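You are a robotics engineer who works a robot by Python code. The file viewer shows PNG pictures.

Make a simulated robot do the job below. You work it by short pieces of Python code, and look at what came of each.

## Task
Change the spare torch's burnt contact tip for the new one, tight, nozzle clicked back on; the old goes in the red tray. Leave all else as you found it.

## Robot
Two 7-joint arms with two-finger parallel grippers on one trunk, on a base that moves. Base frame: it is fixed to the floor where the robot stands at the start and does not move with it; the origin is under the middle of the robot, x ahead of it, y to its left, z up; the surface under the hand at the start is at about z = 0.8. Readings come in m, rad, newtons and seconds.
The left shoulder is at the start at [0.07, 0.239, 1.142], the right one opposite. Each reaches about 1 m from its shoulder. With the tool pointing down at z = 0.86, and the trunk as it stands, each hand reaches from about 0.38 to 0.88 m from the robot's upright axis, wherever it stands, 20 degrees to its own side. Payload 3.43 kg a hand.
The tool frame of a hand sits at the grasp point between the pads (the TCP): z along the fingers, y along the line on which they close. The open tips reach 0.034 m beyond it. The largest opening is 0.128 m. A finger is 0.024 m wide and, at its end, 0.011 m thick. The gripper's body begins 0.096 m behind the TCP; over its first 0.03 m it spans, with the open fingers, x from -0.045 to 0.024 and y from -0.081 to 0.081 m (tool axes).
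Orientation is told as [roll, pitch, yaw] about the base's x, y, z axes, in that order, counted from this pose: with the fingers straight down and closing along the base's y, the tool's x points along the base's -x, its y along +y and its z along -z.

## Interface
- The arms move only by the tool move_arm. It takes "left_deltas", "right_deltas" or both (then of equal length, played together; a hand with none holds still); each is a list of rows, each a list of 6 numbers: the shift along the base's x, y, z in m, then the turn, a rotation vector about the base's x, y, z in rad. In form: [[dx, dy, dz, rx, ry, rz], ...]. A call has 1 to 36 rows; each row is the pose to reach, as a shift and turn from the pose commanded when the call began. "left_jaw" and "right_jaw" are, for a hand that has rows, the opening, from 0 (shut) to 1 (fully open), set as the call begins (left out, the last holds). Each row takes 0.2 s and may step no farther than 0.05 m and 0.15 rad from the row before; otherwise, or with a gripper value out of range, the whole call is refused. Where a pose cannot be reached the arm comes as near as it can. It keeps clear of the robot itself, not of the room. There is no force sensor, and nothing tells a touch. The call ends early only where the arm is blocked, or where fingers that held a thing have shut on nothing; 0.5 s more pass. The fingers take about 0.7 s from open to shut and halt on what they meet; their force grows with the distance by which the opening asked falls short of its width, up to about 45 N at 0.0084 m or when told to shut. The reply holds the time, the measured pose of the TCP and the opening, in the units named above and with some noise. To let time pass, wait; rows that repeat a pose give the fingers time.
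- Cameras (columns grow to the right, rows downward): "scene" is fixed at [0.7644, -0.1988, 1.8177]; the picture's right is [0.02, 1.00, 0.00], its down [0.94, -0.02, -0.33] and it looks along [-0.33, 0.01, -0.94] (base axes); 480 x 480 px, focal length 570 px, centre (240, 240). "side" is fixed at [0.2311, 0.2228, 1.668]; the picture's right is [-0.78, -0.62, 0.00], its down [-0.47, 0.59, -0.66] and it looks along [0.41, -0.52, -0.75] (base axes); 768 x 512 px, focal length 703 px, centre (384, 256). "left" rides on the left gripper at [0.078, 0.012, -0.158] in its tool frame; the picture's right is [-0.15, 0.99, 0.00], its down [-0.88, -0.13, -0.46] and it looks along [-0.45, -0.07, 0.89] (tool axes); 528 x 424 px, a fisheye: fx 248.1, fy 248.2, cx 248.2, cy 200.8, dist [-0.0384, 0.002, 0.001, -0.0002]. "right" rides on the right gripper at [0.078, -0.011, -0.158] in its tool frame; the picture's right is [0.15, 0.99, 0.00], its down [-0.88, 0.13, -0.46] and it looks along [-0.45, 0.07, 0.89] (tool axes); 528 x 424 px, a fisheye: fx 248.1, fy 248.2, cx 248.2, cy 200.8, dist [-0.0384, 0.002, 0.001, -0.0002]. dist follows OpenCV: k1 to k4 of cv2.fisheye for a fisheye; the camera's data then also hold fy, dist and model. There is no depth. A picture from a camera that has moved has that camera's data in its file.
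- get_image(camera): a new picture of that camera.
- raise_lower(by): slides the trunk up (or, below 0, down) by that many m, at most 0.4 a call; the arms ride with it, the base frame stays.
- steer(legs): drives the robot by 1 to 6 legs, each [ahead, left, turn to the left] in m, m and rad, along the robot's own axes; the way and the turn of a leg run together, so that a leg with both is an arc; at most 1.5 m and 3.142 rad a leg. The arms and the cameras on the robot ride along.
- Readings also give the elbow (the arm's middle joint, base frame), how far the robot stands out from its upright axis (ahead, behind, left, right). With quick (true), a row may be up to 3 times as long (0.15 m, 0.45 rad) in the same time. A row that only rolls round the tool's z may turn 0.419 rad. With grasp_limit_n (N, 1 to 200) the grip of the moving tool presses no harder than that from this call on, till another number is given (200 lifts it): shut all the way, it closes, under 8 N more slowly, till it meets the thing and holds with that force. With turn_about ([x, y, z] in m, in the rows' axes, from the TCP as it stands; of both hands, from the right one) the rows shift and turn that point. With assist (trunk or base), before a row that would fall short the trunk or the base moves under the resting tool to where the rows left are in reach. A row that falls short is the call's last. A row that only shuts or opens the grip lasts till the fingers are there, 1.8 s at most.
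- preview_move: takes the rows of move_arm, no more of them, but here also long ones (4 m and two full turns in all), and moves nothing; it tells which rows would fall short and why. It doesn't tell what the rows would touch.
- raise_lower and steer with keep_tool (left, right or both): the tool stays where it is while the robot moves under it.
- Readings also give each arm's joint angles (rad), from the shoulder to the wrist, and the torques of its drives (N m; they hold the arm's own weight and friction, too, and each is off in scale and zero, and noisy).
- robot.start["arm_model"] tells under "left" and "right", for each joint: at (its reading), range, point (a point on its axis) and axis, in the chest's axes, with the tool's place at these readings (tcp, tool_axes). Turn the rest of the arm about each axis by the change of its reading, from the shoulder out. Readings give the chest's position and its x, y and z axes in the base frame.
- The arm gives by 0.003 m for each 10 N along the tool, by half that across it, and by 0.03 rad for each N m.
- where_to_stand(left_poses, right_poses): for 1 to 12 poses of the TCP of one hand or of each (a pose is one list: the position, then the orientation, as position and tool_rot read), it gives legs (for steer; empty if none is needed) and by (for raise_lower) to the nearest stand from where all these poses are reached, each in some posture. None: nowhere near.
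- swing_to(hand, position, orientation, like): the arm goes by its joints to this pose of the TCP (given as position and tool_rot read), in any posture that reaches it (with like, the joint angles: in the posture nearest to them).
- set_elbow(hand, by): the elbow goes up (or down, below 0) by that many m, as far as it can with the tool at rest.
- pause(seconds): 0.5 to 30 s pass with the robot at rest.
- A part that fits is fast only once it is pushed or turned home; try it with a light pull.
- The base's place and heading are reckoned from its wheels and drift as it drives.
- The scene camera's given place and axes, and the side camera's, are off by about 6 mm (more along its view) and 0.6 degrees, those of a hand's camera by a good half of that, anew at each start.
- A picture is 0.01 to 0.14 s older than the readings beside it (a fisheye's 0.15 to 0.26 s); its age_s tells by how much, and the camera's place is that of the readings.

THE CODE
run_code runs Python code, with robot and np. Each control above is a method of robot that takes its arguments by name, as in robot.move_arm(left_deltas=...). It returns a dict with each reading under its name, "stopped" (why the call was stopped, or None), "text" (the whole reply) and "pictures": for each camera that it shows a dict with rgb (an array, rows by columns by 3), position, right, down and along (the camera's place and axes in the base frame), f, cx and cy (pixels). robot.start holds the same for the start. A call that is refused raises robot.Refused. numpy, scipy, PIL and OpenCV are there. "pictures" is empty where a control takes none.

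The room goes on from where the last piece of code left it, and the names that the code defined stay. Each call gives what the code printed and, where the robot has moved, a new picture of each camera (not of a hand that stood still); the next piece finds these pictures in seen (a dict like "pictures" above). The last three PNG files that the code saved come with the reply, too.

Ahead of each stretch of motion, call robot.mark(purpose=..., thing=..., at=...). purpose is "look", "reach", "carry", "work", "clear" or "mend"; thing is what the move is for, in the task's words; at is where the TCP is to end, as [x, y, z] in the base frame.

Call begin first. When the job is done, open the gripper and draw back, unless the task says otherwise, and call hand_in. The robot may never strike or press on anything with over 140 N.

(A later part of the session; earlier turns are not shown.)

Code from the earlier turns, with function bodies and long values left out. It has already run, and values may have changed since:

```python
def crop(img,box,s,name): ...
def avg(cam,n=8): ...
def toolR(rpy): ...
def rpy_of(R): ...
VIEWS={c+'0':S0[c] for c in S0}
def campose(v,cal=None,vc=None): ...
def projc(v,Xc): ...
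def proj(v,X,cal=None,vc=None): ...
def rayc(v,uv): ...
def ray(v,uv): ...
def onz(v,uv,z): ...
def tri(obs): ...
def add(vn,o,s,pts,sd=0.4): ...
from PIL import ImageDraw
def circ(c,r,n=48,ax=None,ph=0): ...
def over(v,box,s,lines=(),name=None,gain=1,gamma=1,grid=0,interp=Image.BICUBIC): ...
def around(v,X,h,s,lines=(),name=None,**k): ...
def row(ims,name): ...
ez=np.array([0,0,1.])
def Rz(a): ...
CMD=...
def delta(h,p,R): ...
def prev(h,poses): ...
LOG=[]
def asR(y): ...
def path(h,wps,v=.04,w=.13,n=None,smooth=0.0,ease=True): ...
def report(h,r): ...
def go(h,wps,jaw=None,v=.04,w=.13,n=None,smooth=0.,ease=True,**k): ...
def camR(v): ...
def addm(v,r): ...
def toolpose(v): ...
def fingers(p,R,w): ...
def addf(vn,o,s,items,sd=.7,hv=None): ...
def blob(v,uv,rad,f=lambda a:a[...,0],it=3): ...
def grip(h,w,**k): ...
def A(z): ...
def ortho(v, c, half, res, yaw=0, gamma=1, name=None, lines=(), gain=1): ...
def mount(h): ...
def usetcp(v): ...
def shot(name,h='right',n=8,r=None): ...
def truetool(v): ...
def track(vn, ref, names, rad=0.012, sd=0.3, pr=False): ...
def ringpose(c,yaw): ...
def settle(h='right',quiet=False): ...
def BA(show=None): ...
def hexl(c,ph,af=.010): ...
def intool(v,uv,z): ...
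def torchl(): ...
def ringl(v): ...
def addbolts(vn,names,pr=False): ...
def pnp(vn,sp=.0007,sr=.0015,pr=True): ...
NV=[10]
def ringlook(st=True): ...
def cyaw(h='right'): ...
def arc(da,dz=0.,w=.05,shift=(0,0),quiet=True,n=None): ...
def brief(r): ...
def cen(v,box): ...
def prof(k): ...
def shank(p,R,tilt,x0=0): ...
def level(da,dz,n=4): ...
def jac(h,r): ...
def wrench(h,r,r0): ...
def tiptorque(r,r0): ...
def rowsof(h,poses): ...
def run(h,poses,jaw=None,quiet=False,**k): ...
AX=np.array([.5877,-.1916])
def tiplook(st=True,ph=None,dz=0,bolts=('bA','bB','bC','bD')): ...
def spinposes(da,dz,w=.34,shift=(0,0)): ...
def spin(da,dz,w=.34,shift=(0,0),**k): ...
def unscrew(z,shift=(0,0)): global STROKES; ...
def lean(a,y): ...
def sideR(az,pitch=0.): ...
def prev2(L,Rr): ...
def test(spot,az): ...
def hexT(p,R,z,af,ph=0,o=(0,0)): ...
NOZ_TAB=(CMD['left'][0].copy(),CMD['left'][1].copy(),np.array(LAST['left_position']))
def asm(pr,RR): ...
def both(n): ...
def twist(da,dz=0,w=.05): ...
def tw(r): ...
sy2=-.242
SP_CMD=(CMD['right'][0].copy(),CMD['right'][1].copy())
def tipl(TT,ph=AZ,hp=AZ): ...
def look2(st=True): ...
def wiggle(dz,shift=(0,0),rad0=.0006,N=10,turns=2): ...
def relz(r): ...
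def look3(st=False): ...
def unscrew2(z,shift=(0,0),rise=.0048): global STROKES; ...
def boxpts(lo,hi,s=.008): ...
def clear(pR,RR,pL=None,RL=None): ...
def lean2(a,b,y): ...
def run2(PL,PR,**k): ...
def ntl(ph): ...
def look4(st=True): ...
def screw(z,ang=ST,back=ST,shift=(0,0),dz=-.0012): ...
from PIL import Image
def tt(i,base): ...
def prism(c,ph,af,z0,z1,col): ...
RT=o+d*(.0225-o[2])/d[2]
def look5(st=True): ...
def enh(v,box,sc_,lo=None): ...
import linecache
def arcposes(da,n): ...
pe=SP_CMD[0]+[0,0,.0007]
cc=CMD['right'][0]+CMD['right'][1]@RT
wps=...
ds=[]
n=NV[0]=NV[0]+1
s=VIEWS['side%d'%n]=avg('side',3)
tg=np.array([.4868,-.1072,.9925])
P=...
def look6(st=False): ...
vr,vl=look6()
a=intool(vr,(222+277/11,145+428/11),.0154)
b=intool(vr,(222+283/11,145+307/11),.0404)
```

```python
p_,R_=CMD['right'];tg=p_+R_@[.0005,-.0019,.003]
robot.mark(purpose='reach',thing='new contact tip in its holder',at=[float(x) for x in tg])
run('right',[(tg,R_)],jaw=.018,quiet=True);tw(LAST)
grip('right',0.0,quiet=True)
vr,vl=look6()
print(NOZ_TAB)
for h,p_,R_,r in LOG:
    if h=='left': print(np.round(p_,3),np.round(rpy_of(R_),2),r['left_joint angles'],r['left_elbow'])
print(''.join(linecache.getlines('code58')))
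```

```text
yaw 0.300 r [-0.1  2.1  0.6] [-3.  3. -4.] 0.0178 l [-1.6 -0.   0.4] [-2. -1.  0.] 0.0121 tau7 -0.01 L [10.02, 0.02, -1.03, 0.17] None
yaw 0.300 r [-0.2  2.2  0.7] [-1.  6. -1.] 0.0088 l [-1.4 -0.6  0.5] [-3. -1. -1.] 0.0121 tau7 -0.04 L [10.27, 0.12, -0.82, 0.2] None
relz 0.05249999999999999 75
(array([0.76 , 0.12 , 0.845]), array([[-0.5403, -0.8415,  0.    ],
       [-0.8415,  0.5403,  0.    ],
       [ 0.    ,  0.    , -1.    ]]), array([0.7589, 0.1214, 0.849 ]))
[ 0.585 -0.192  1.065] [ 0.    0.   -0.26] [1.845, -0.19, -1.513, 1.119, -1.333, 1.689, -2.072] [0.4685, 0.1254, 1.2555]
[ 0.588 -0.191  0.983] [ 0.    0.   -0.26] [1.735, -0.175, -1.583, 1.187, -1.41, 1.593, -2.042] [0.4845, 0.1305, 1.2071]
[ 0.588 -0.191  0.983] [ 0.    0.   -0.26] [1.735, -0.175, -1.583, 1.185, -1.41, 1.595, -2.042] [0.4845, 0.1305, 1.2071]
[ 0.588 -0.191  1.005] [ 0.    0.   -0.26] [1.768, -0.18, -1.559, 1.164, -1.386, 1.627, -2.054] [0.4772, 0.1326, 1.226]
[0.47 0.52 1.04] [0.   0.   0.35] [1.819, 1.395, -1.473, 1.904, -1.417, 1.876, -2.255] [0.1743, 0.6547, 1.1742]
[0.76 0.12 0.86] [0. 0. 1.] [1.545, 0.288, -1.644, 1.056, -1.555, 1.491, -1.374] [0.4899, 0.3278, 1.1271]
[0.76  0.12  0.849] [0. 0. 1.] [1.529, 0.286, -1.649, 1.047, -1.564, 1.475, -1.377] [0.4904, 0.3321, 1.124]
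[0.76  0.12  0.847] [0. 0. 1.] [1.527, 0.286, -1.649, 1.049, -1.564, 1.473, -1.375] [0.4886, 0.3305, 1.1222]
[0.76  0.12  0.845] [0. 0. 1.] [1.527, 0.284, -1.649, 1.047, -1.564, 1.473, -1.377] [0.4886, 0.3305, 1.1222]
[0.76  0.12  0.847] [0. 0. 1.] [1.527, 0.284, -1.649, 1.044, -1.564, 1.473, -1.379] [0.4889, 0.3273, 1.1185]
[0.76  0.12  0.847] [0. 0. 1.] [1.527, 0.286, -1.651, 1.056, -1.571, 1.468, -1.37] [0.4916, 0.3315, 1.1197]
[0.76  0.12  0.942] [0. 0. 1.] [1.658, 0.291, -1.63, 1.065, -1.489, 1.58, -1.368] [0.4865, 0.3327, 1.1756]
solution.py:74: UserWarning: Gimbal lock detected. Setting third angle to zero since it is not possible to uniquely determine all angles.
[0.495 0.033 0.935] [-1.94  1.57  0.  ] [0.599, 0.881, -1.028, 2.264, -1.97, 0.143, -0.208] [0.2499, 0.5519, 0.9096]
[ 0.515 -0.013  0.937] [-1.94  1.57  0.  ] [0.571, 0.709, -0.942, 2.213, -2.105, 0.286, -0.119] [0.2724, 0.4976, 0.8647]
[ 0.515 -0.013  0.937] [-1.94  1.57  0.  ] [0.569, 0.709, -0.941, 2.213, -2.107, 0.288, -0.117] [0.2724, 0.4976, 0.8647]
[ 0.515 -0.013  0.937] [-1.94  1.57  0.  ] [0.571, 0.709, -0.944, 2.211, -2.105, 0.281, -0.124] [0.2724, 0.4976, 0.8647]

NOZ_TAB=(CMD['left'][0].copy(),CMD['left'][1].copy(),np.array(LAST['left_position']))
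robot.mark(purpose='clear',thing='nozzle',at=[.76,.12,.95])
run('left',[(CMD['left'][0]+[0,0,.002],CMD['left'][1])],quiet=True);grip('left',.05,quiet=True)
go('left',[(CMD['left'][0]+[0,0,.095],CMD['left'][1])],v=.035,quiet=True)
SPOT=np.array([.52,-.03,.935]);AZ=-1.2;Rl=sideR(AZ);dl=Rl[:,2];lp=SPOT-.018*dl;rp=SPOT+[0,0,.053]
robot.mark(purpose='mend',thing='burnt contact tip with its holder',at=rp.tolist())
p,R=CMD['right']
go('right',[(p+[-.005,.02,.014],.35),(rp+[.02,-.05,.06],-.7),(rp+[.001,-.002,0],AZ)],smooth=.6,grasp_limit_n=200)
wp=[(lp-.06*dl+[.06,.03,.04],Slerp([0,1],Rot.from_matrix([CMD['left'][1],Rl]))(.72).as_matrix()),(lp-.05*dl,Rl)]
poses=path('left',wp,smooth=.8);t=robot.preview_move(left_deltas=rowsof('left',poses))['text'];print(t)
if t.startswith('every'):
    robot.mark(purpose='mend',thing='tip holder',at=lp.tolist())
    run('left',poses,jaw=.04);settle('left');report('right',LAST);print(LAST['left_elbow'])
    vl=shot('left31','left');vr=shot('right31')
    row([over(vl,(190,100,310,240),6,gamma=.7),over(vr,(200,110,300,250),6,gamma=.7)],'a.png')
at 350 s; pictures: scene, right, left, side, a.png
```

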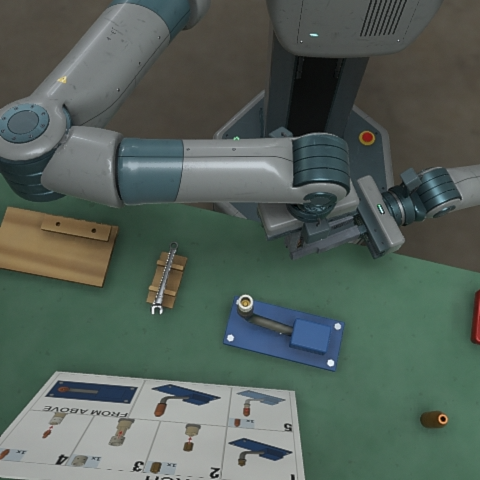

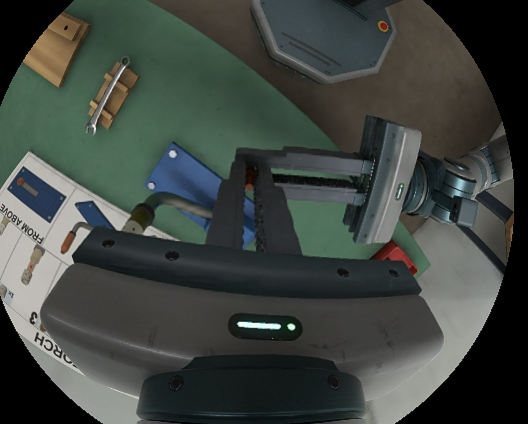

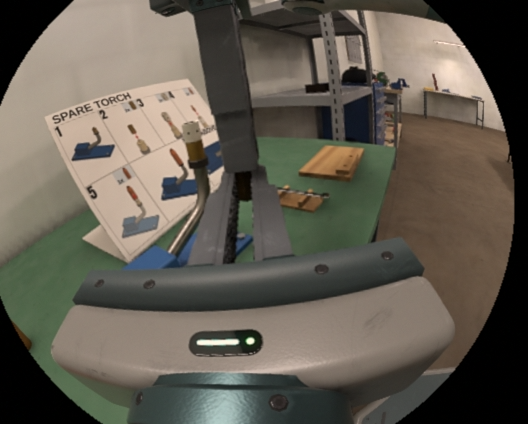

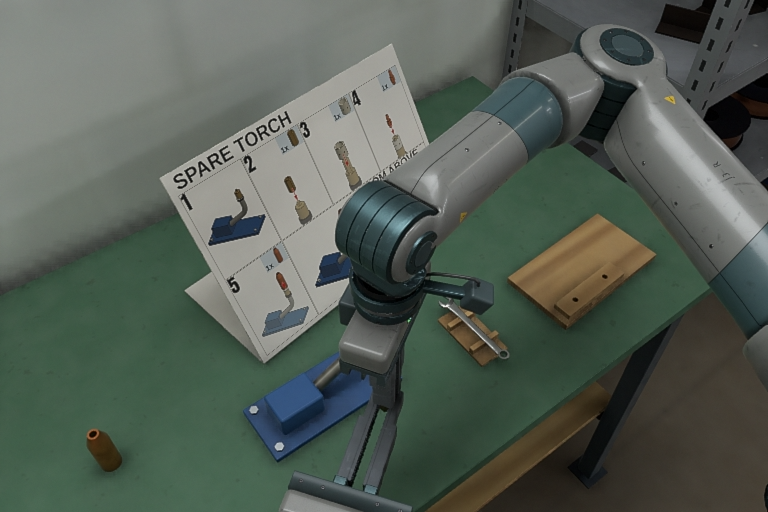

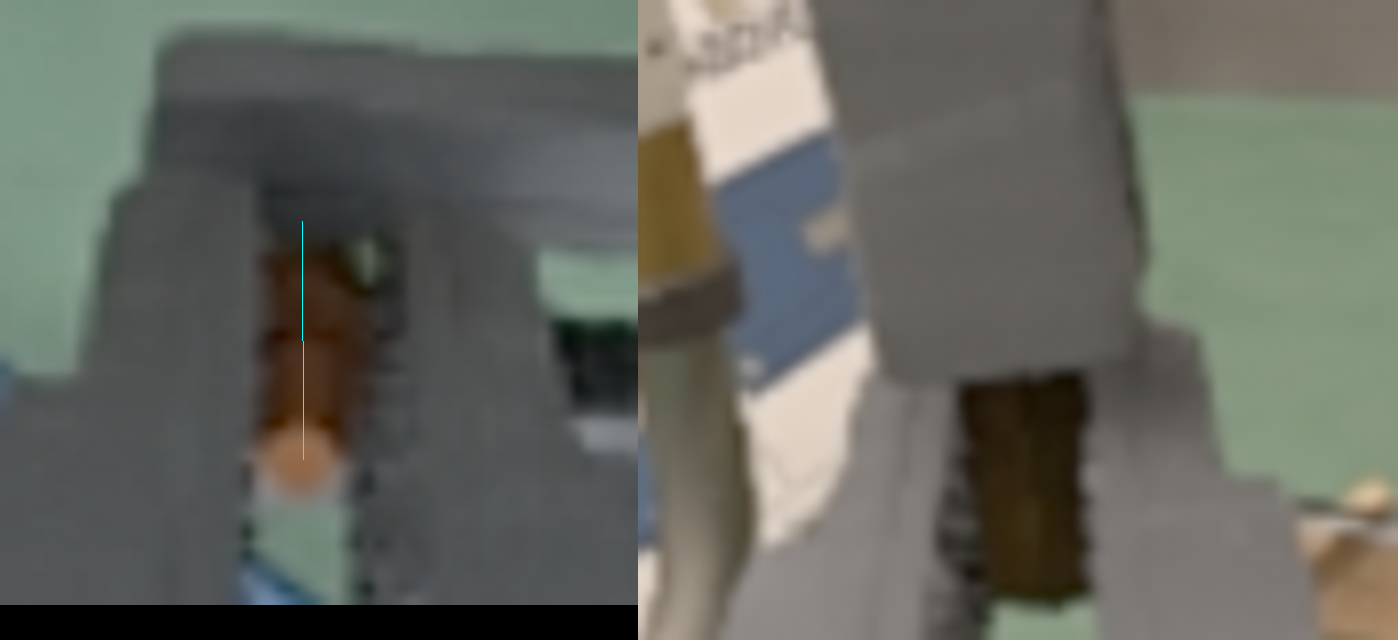

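```python
robot.mark(purpose='clear',thing='tip holder',at=[float(x) for x in CMD['left'][0]])
grip('left',.04,quiet=True)
vr,vl=look6();N_FREE=NV[0]
tg=np.array([.5886,-.1937,1.049])
robot.mark(purpose='carry',thing='new contact tip in its holder',at=[float(x) for x in tg])
p_=CMD['right'][0]
P=path('right',[(p_+[0,0,.05],.30),(tg+[-.03,.025,.025],.45),(tg+[0,0,.016],.5)],v=.03,w=.1,smooth=.6)+[(tg+[0,0,dz],asR(.5)) for dz in(.006,0)]
r=run('right',P);settle()
def look7(st=False):
    if st: settle(quiet=True)
    tw(LAST);n=NV[0]=NV[0]+1;vl=shot('left%d'%n,'left');vr=shot('right%d'%n);s=VIEWS['side%d'%n]=avg('side',4);print(n,LAST['right_position'],LAST['right_joint torques'])
    p,R=truetool(vr);ax=[(np.array([p+R@[0,0,.013],p+R@[0,0,.063]]),(0,255,255))]
    row([over(vr,(225,140,275,200),11,ax,gamma=.6),over(vl,(155,65,220,170),7,gamma=.6),over(s,(340,245,390,320),9,gamma=.7)],'a.png');return vr,vl,s
vr,vl,s=look7()
```

```text
yaw 0.300 r [0.1 1.7 0.5] [-2.  4. -6.] 0.009 l [-1.3  0.4  0.6] [-1.  0.  1.] 0.04 tau7 -0.01 L [10.74, -0.07, -0.55, 0.36] None
relz 0.052200000000000024 76
right t 353.2 stop None pos [0.5878, -0.1919, 1.0481] rot [0.002, 0.002, 0.498] err mm [-0.8  1.8 -0.9] mrad [ 1.  3. -2.] w 0.009 
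   q [1.787, 0.667, -1.487, 1.784, -1.356, 1.745, -2.498] tau [28.98, -1.93, 9.84, -0.35, -0.14, -0.17, -0.04] chest [0.0029, -0.001, 1.143]
right t 353.7 stop None pos [0.588, -0.1924, 1.0479] rot [0.002, 0.002, 0.498] err mm [-0.6  1.3 -1.1] mrad [ 1.  3. -2.] w 0.009 
   q [1.787, 0.668, -1.487, 1.784, -1.356, 1.745, -2.498] tau [29.32, -1.6, 9.78, -0.38, -0.09, -0.11, -0.08] chest [0.0029, -0.001, 1.143]
yaw 0.500 r [-0.6  1.3 -1.1] [ 1.  3. -2.] 0.009 l [-1.3  0.1  0.5] [-1.  1. -1.] 0.04 tau7 -0.08 L [8.67, 0.16, -0.7, 0.16] None
77 [0.588, -0.1924, 1.0479] [29.32, -1.6, 9.78, -0.38, -0.09, -0.11, -0.08]
at 354 s; pictures: scene, right, left, side, a.png
```

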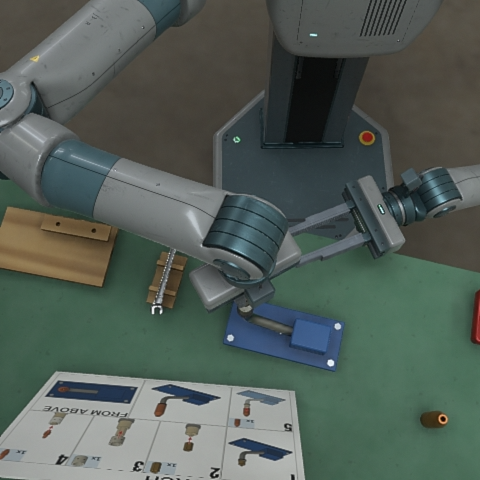

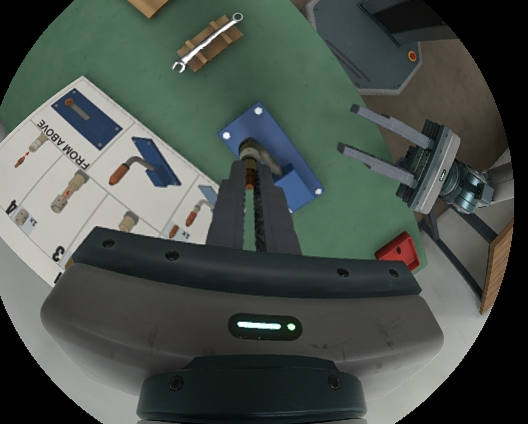

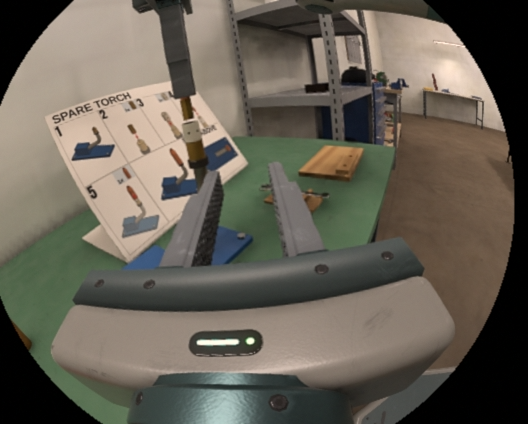

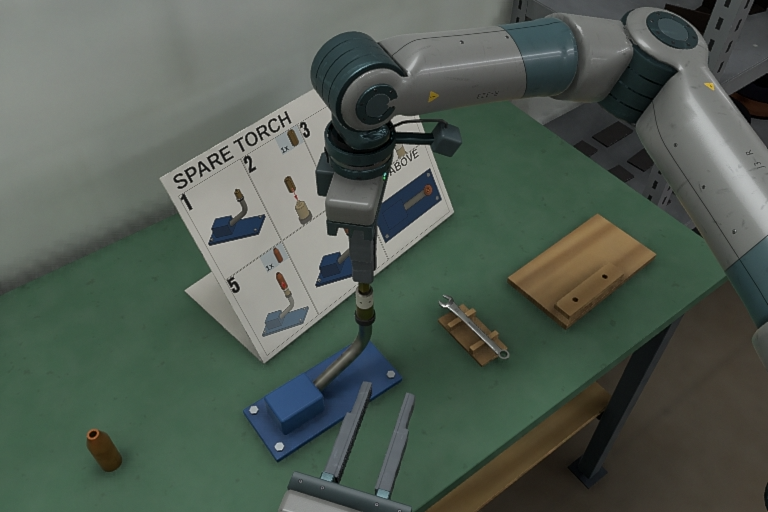

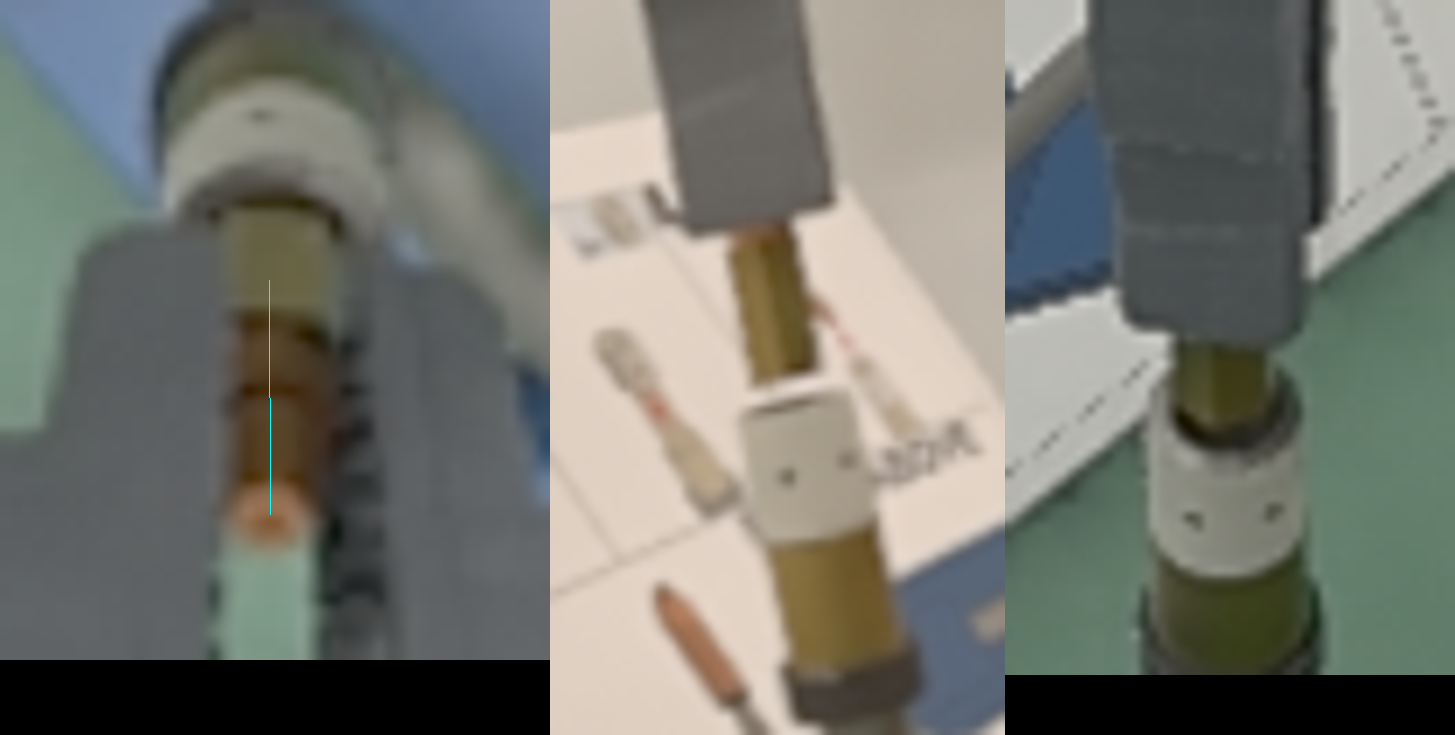

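```python
vl=shot('left77','left',n=24);s=VIEWS['side77']=avg('side',12)
def rect(v,half=.02,z0=.925,z1=1.03,ppm=9,gamma=.6,c=None):
    c=np.array([*AX,0]) if c is None else c
    d=c-v['position'];d[2]=0;d/=np.linalg.norm(d);u=np.cross(d,ez)
    xs=np.arange(-half,half,1e-3/ppm);zs=np.arange(z1,z0,-1e-3/ppm)
    G=c+xs[None,:,None]*u+zs[:,None,None]*ez
    uv=proj(v,G.reshape(-1,3)).reshape(len(zs),len(xs),2).astype(np.float32)-.5
    import cv2
    a=cv2.remap(v['rgbf'].astype(np.float32),uv[...,0],uv[...,1],cv2.INTER_CUBIC)
    im=Image.fromarray((255*(np.clip(a,0,255)/255)**gamma).astype(np.uint8));dr=ImageDraw.Draw(im)
    for z in np.arange(np.ceil(z0*100),z1*100): y=(z1-z/100)*1e3*ppm;dr.line([0,y,10,y],fill=(255,0,0));dr.text((12,y-5),'%.2f'%(z/100),fill=(255,0,0))
    print('u',u);return im
row([rect(vl),rect(s)],'a.png')
```

```text
u [-0.8167 -0.5771  0.    ]
u [-0.758  -0.6523  0.    ]
at 354 s; pictures: a.png
```

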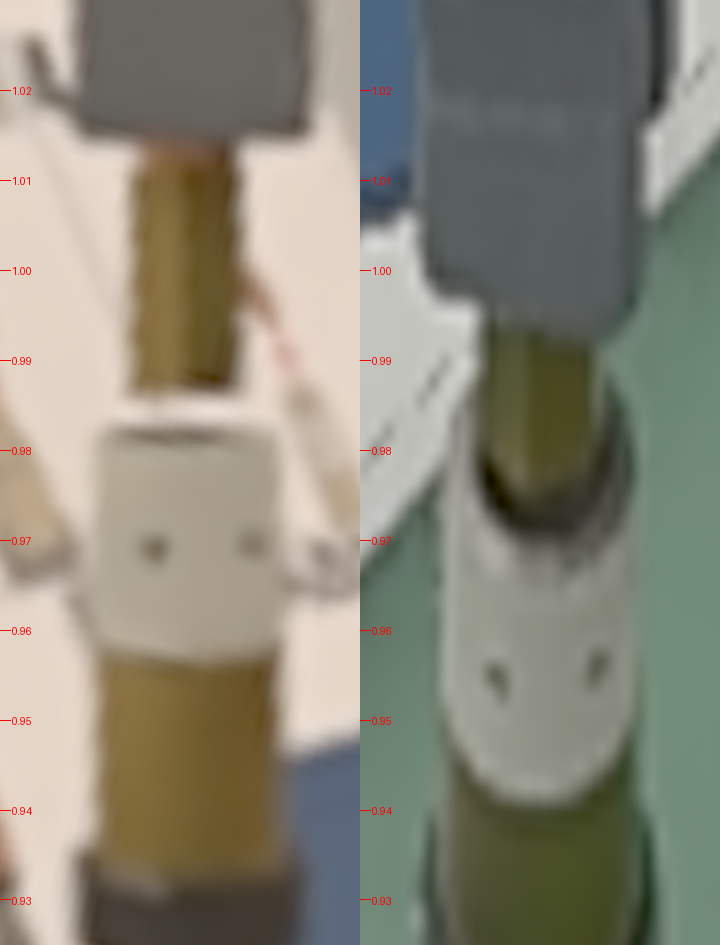

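```python
B3=[LOG[-1][3],LAST]
robot.mark(purpose='work',thing='tip holder onto the torch neck',at=[.5885,-.1938,1.022])
def down(z,n=3,shift=(0,0),h='right',base=None):
    p,R=CMD[h];r=run(h,[(p+np.array([shift[0],shift[1],z-p[2]])*i/n,R) for i in range(1,n+1)],quiet=True)
    w=wrench(h,r,base or B3);print('cmd z',z,'pos',r[h+'_position'],'w',r[h+'_gripper_width'],'F',np.round(w[:3],1),'M',np.round(w[3:],2));return w
w=down(1.038,3,shift=(-.0002,-.0001))
if abs(w[2])<4:
    w=down(1.029,2)
if abs(w[2])<4:
    w=down(1.025,1)
vr,vl,s=look7();row([rect(vl),rect(s)],'b.png')
```

```text
cmd z 1.038 pos [0.5874, -0.1922, 1.0387] w 0.009 F [-0.4 -0.8 -0.6] M [ 0.26 -0.22  0.02]
cmd z 1.029 pos [0.5887, -0.1914, 1.0282] w 0.009 F [-0.5  0.9 -0.2] M [-0.17 -0.26 -0.  ]
cmd z 1.025 pos [0.5876, -0.1919, 1.0267] w 0.009 F [ 0.5 -0.7 -2.7] M [ 0.17 -0.11  0.04]
yaw 0.500 r [-0.8  1.9  1.7] [ 1.  3. -2.] 0.009 l [-1.6  0.1  0.7] [-2.  1. -1.] 0.04 tau7 -0.1 L [9.92, 0.21, -0.75, 0.26] None
78 [0.5876, -0.1919, 1.0267] [27.94, -1.43, 8.94, -0.42, -0.31, -0.24, -0.1]
u [-0.8162 -0.5778  0.    ]
u [-0.758  -0.6523  0.    ]
at 356 s; pictures: scene, right, left, side, a.png, b.png
```

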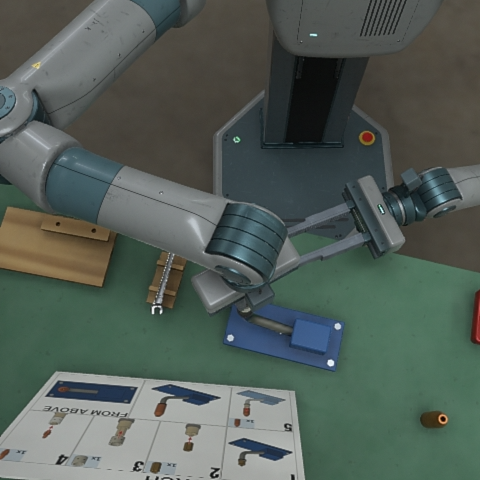

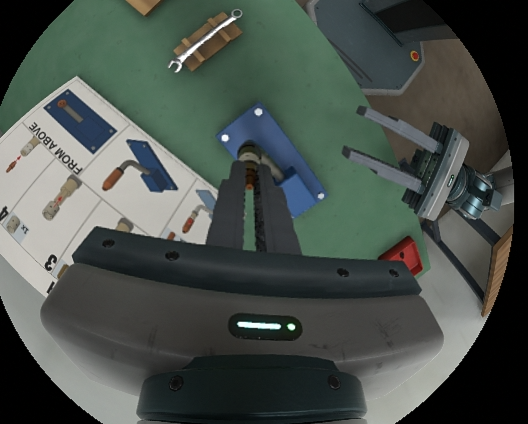

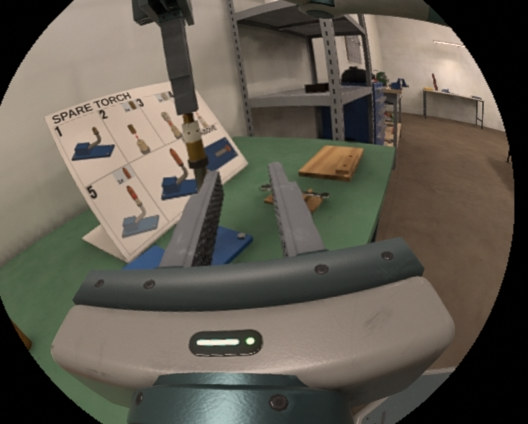

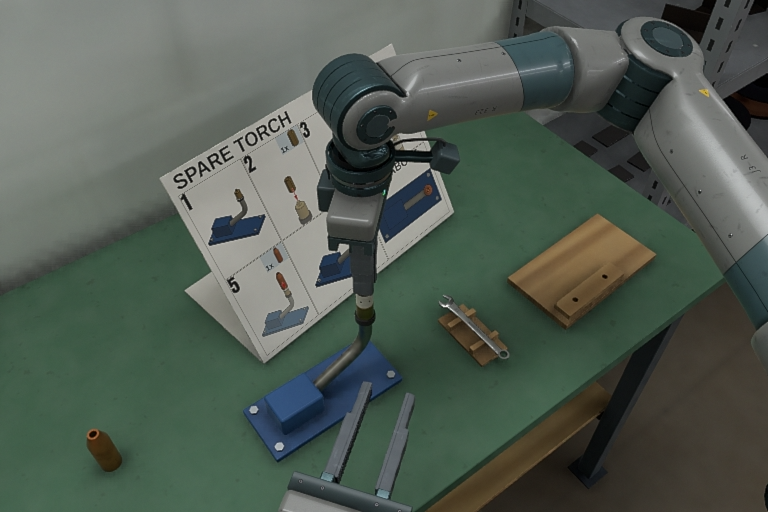

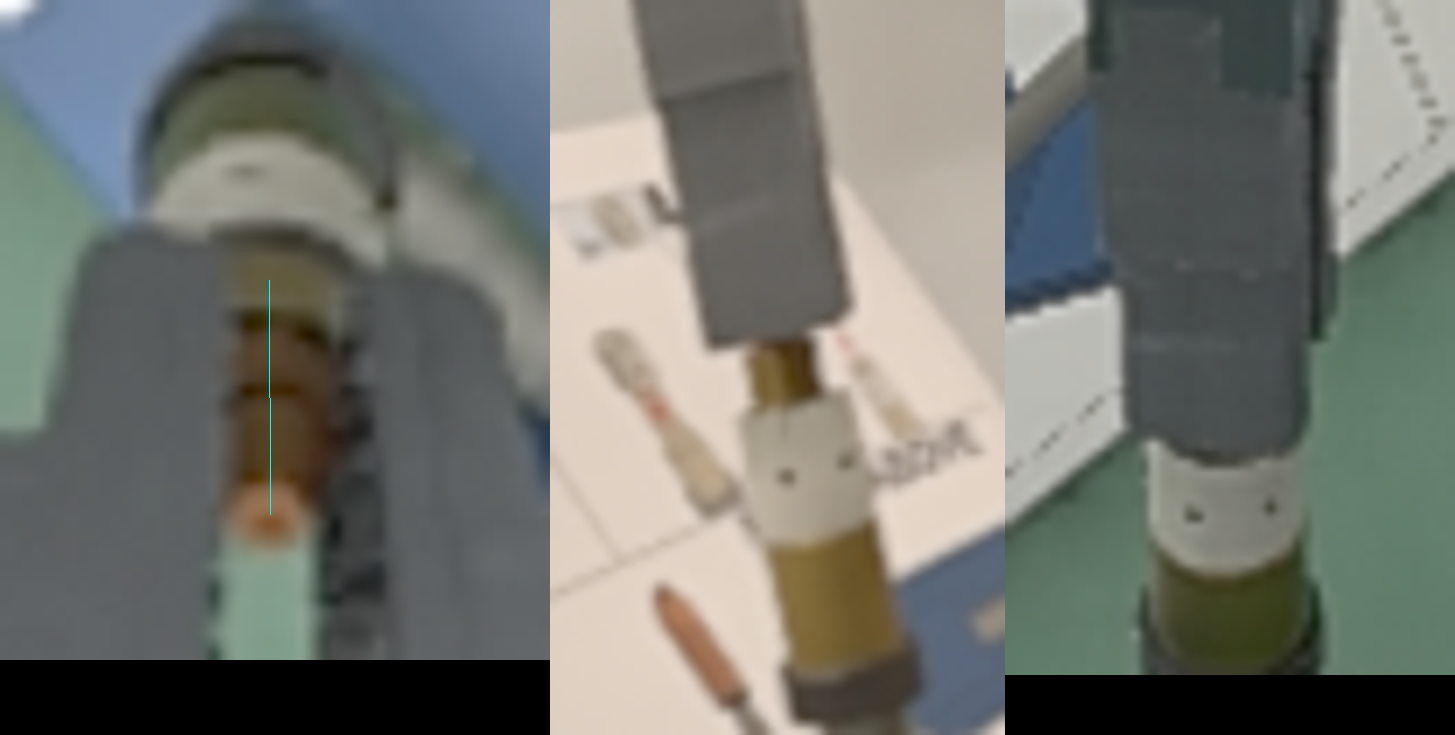

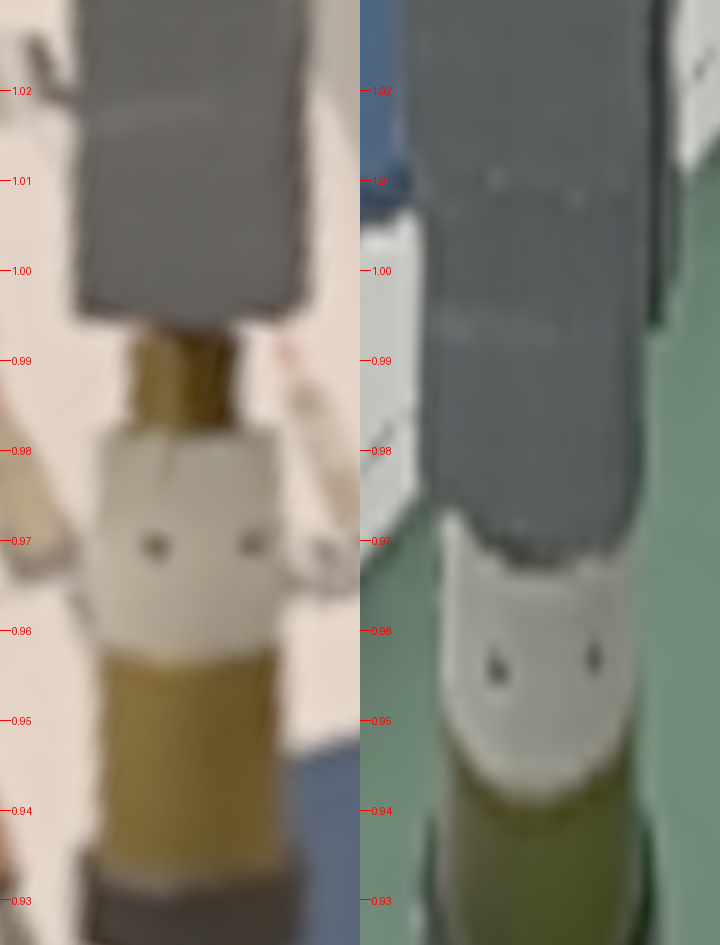

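```python
def ld(r):
    w=wrench('right',r,B3);print('   pos',r['right_position'],'cmd z %.4f'%CMD['right'][0][2],'F',np.round(w[:3],1),r['right_joint torques'],'q7',r['right_joint angles'][6]);return w
r=tw(spin(-np.pi/3,-.0025,w=.3,quiet=True));ld(r);TURN=np.pi/3
vr,vl,s=look7();row([rect(VIEWS['left78']),rect(vl),rect(s)],'b.png')
```

```text
yaw -0.547 r [-1.7  2.   4.3] [5. 0. 0.] 0.009 l [-1.4  2.3  1.9] [-1.  0.  1.] 0.04 tau7 -0.03 L [9.04, -0.11, -0.62, 0.17] None
   pos [0.5867, -0.1918, 1.0268] cmd z 1.0225 F [ 0.  -2.  -7.7] [25.03, -0.91, 6.45, -0.1, -0.21, 0.51, -0.03] q7 -1.454
yaw -0.547 r [-1.7  2.   4.3] [5. 0. 0.] 0.009 l [-1.4  2.3  1.9] [-1.  0.  1.] 0.04 tau7 -0.03 L [9.04, -0.11, -0.62, 0.17] None
79 [0.5867, -0.1918, 1.0268] [25.03, -0.91, 6.45, -0.1, -0.21, 0.51, -0.03]
u [-0.8162 -0.5778  0.    ]
u [-0.8182 -0.575   0.    ]
u [-0.758  -0.6523  0.    ]
at 358 s; pictures: scene, right, left, side, a.png, b.png
```

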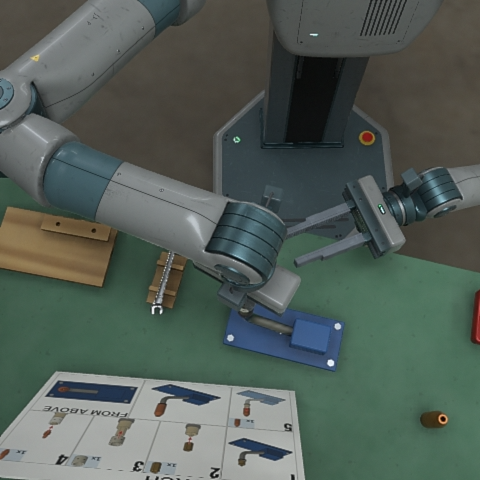

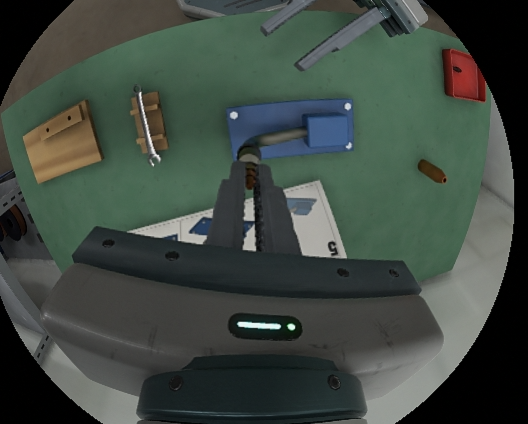

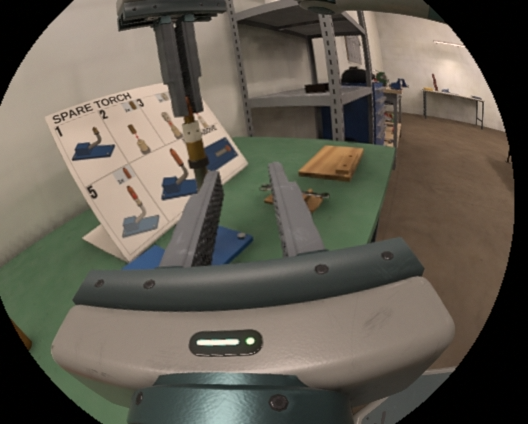

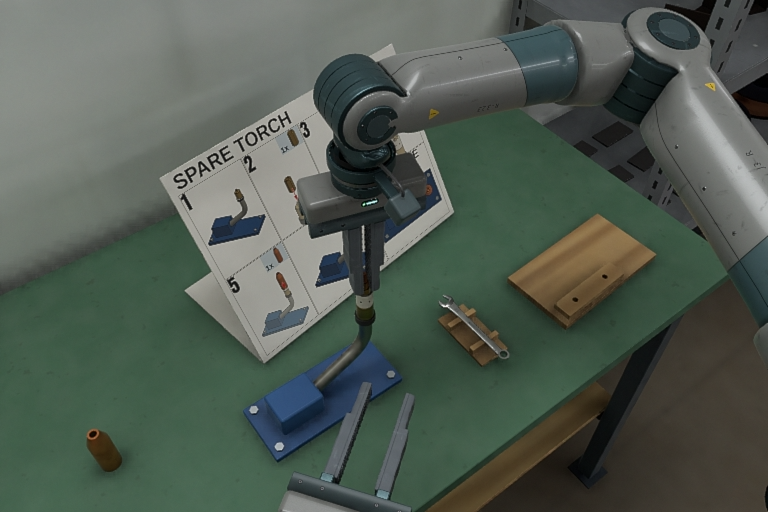

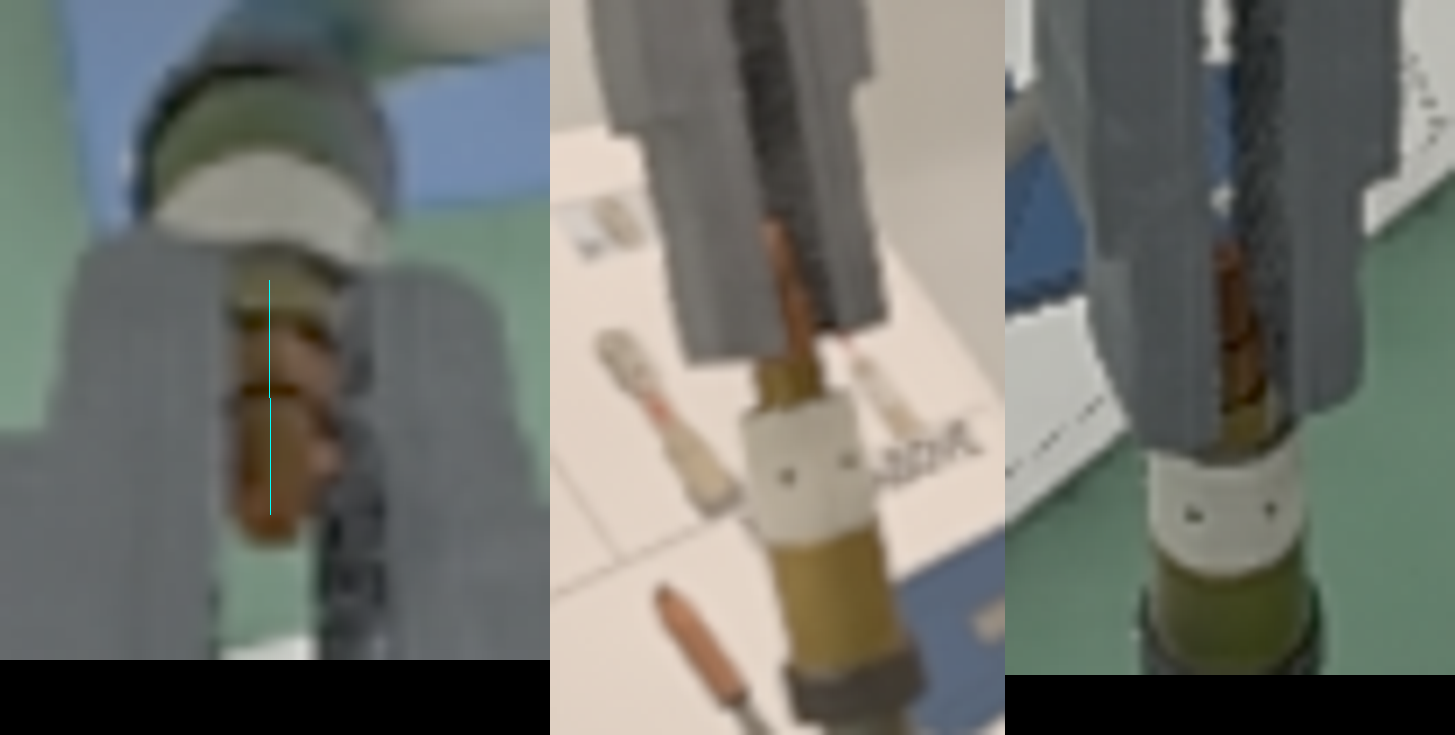

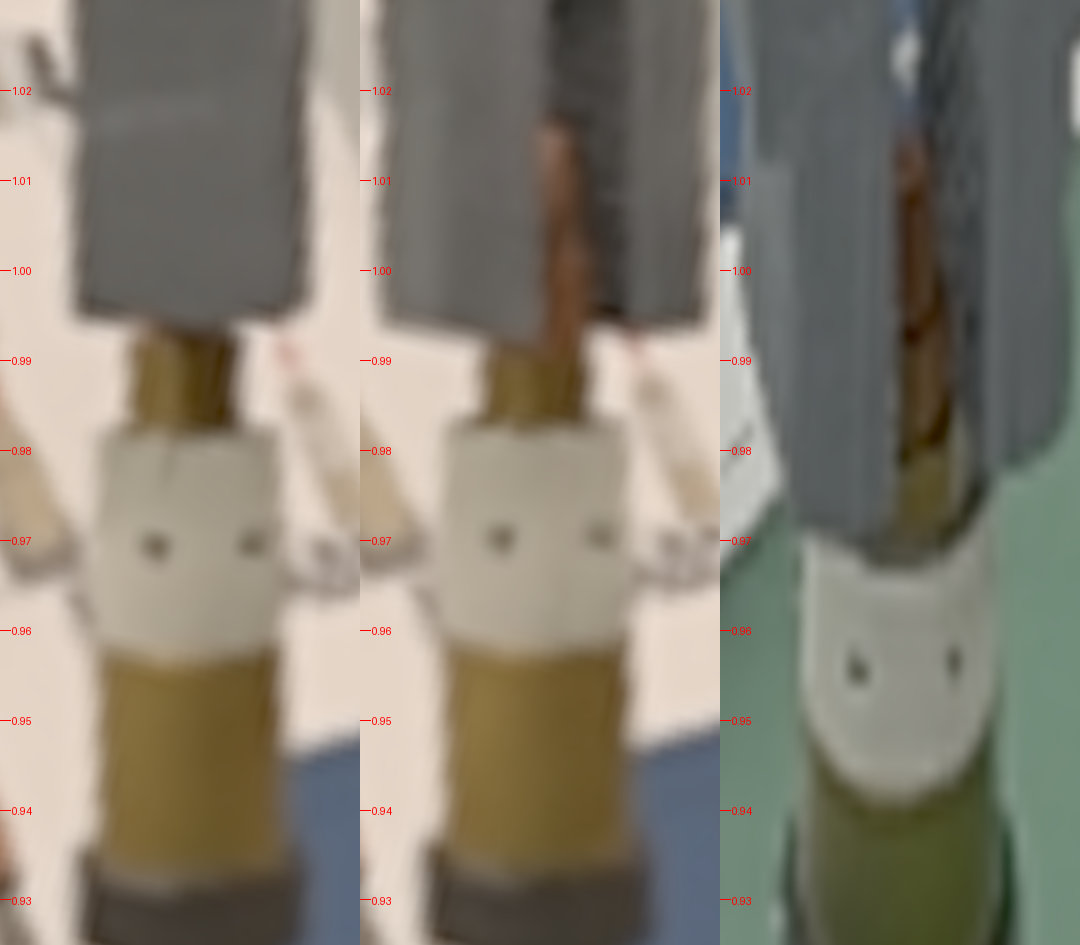

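```python
r=tw(spin(-4*np.pi/3,+.0005,quiet=True));ld(r);TURN+=4*np.pi/3
vr,vl,s=look7();im1=rect(vl)
w=down(1.030,2);ld(LAST)
vr,vl,s=look7();row([rect(VIEWS['left79']),im1,rect(vl)],'b.png')
```

```text
yaw 1.547 r [0.  1.6 2.9] [ 2. -5.  4.] 0.009 l [-1.3  2.   1.8] [-1.  0.  2.] 0.04 tau7 -0.03 L [10.09, -0.08, -0.67, 0.12] None
   pos [0.5884, -0.1922, 1.0259] cmd z 1.0230 F [ 6.1  3.6 -4.8] [26.18, -3.7, 7.15, -0.64, 0.26, 0.3, -0.03] q7 2.663
yaw 1.547 r [0.  1.6 2.9] [ 2. -5.  4.] 0.009 l [-1.3  2.   1.8] [-1.  0.  2.] 0.04 tau7 -0.03 L [10.09, -0.08, -0.67, 0.12] None
80 [0.5884, -0.1922, 1.0259] [26.18, -3.7, 7.15, -0.64, 0.26, 0.3, -0.03]
u [-0.8177 -0.5756  0.    ]
cmd z 1.03 pos [0.5885, -0.1922, 1.0259] w 0.009 F [ 1.8  0.8 11.6] M [-0.76  1.26  0.06]
   pos [0.5885, -0.1922, 1.0259] cmd z 1.0300 F [ 1.8  0.8 11.6] [34.72, -2.27, 12.51, -1.74, 0.31, 0.72, -0.13] q7 2.667
yaw 1.547 r [ 0.1  1.6 -4.1] [ 1. -4.  3.] 0.009 l [0.6 1.1 0.6] [-1.  2. -3.] 0.04 tau7 -0.13 L [10.21, -0.2, -0.57, 0.15] None
81 [0.5885, -0.1922, 1.0259] [34.72, -2.27, 12.51, -1.74, 0.31, 0.72, -0.13]
u [-0.8182 -0.575   0.    ]
u [-0.8213 -0.5705  0.    ]
at 362 s; pictures: scene, right, left, side, a.png, b.png
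```

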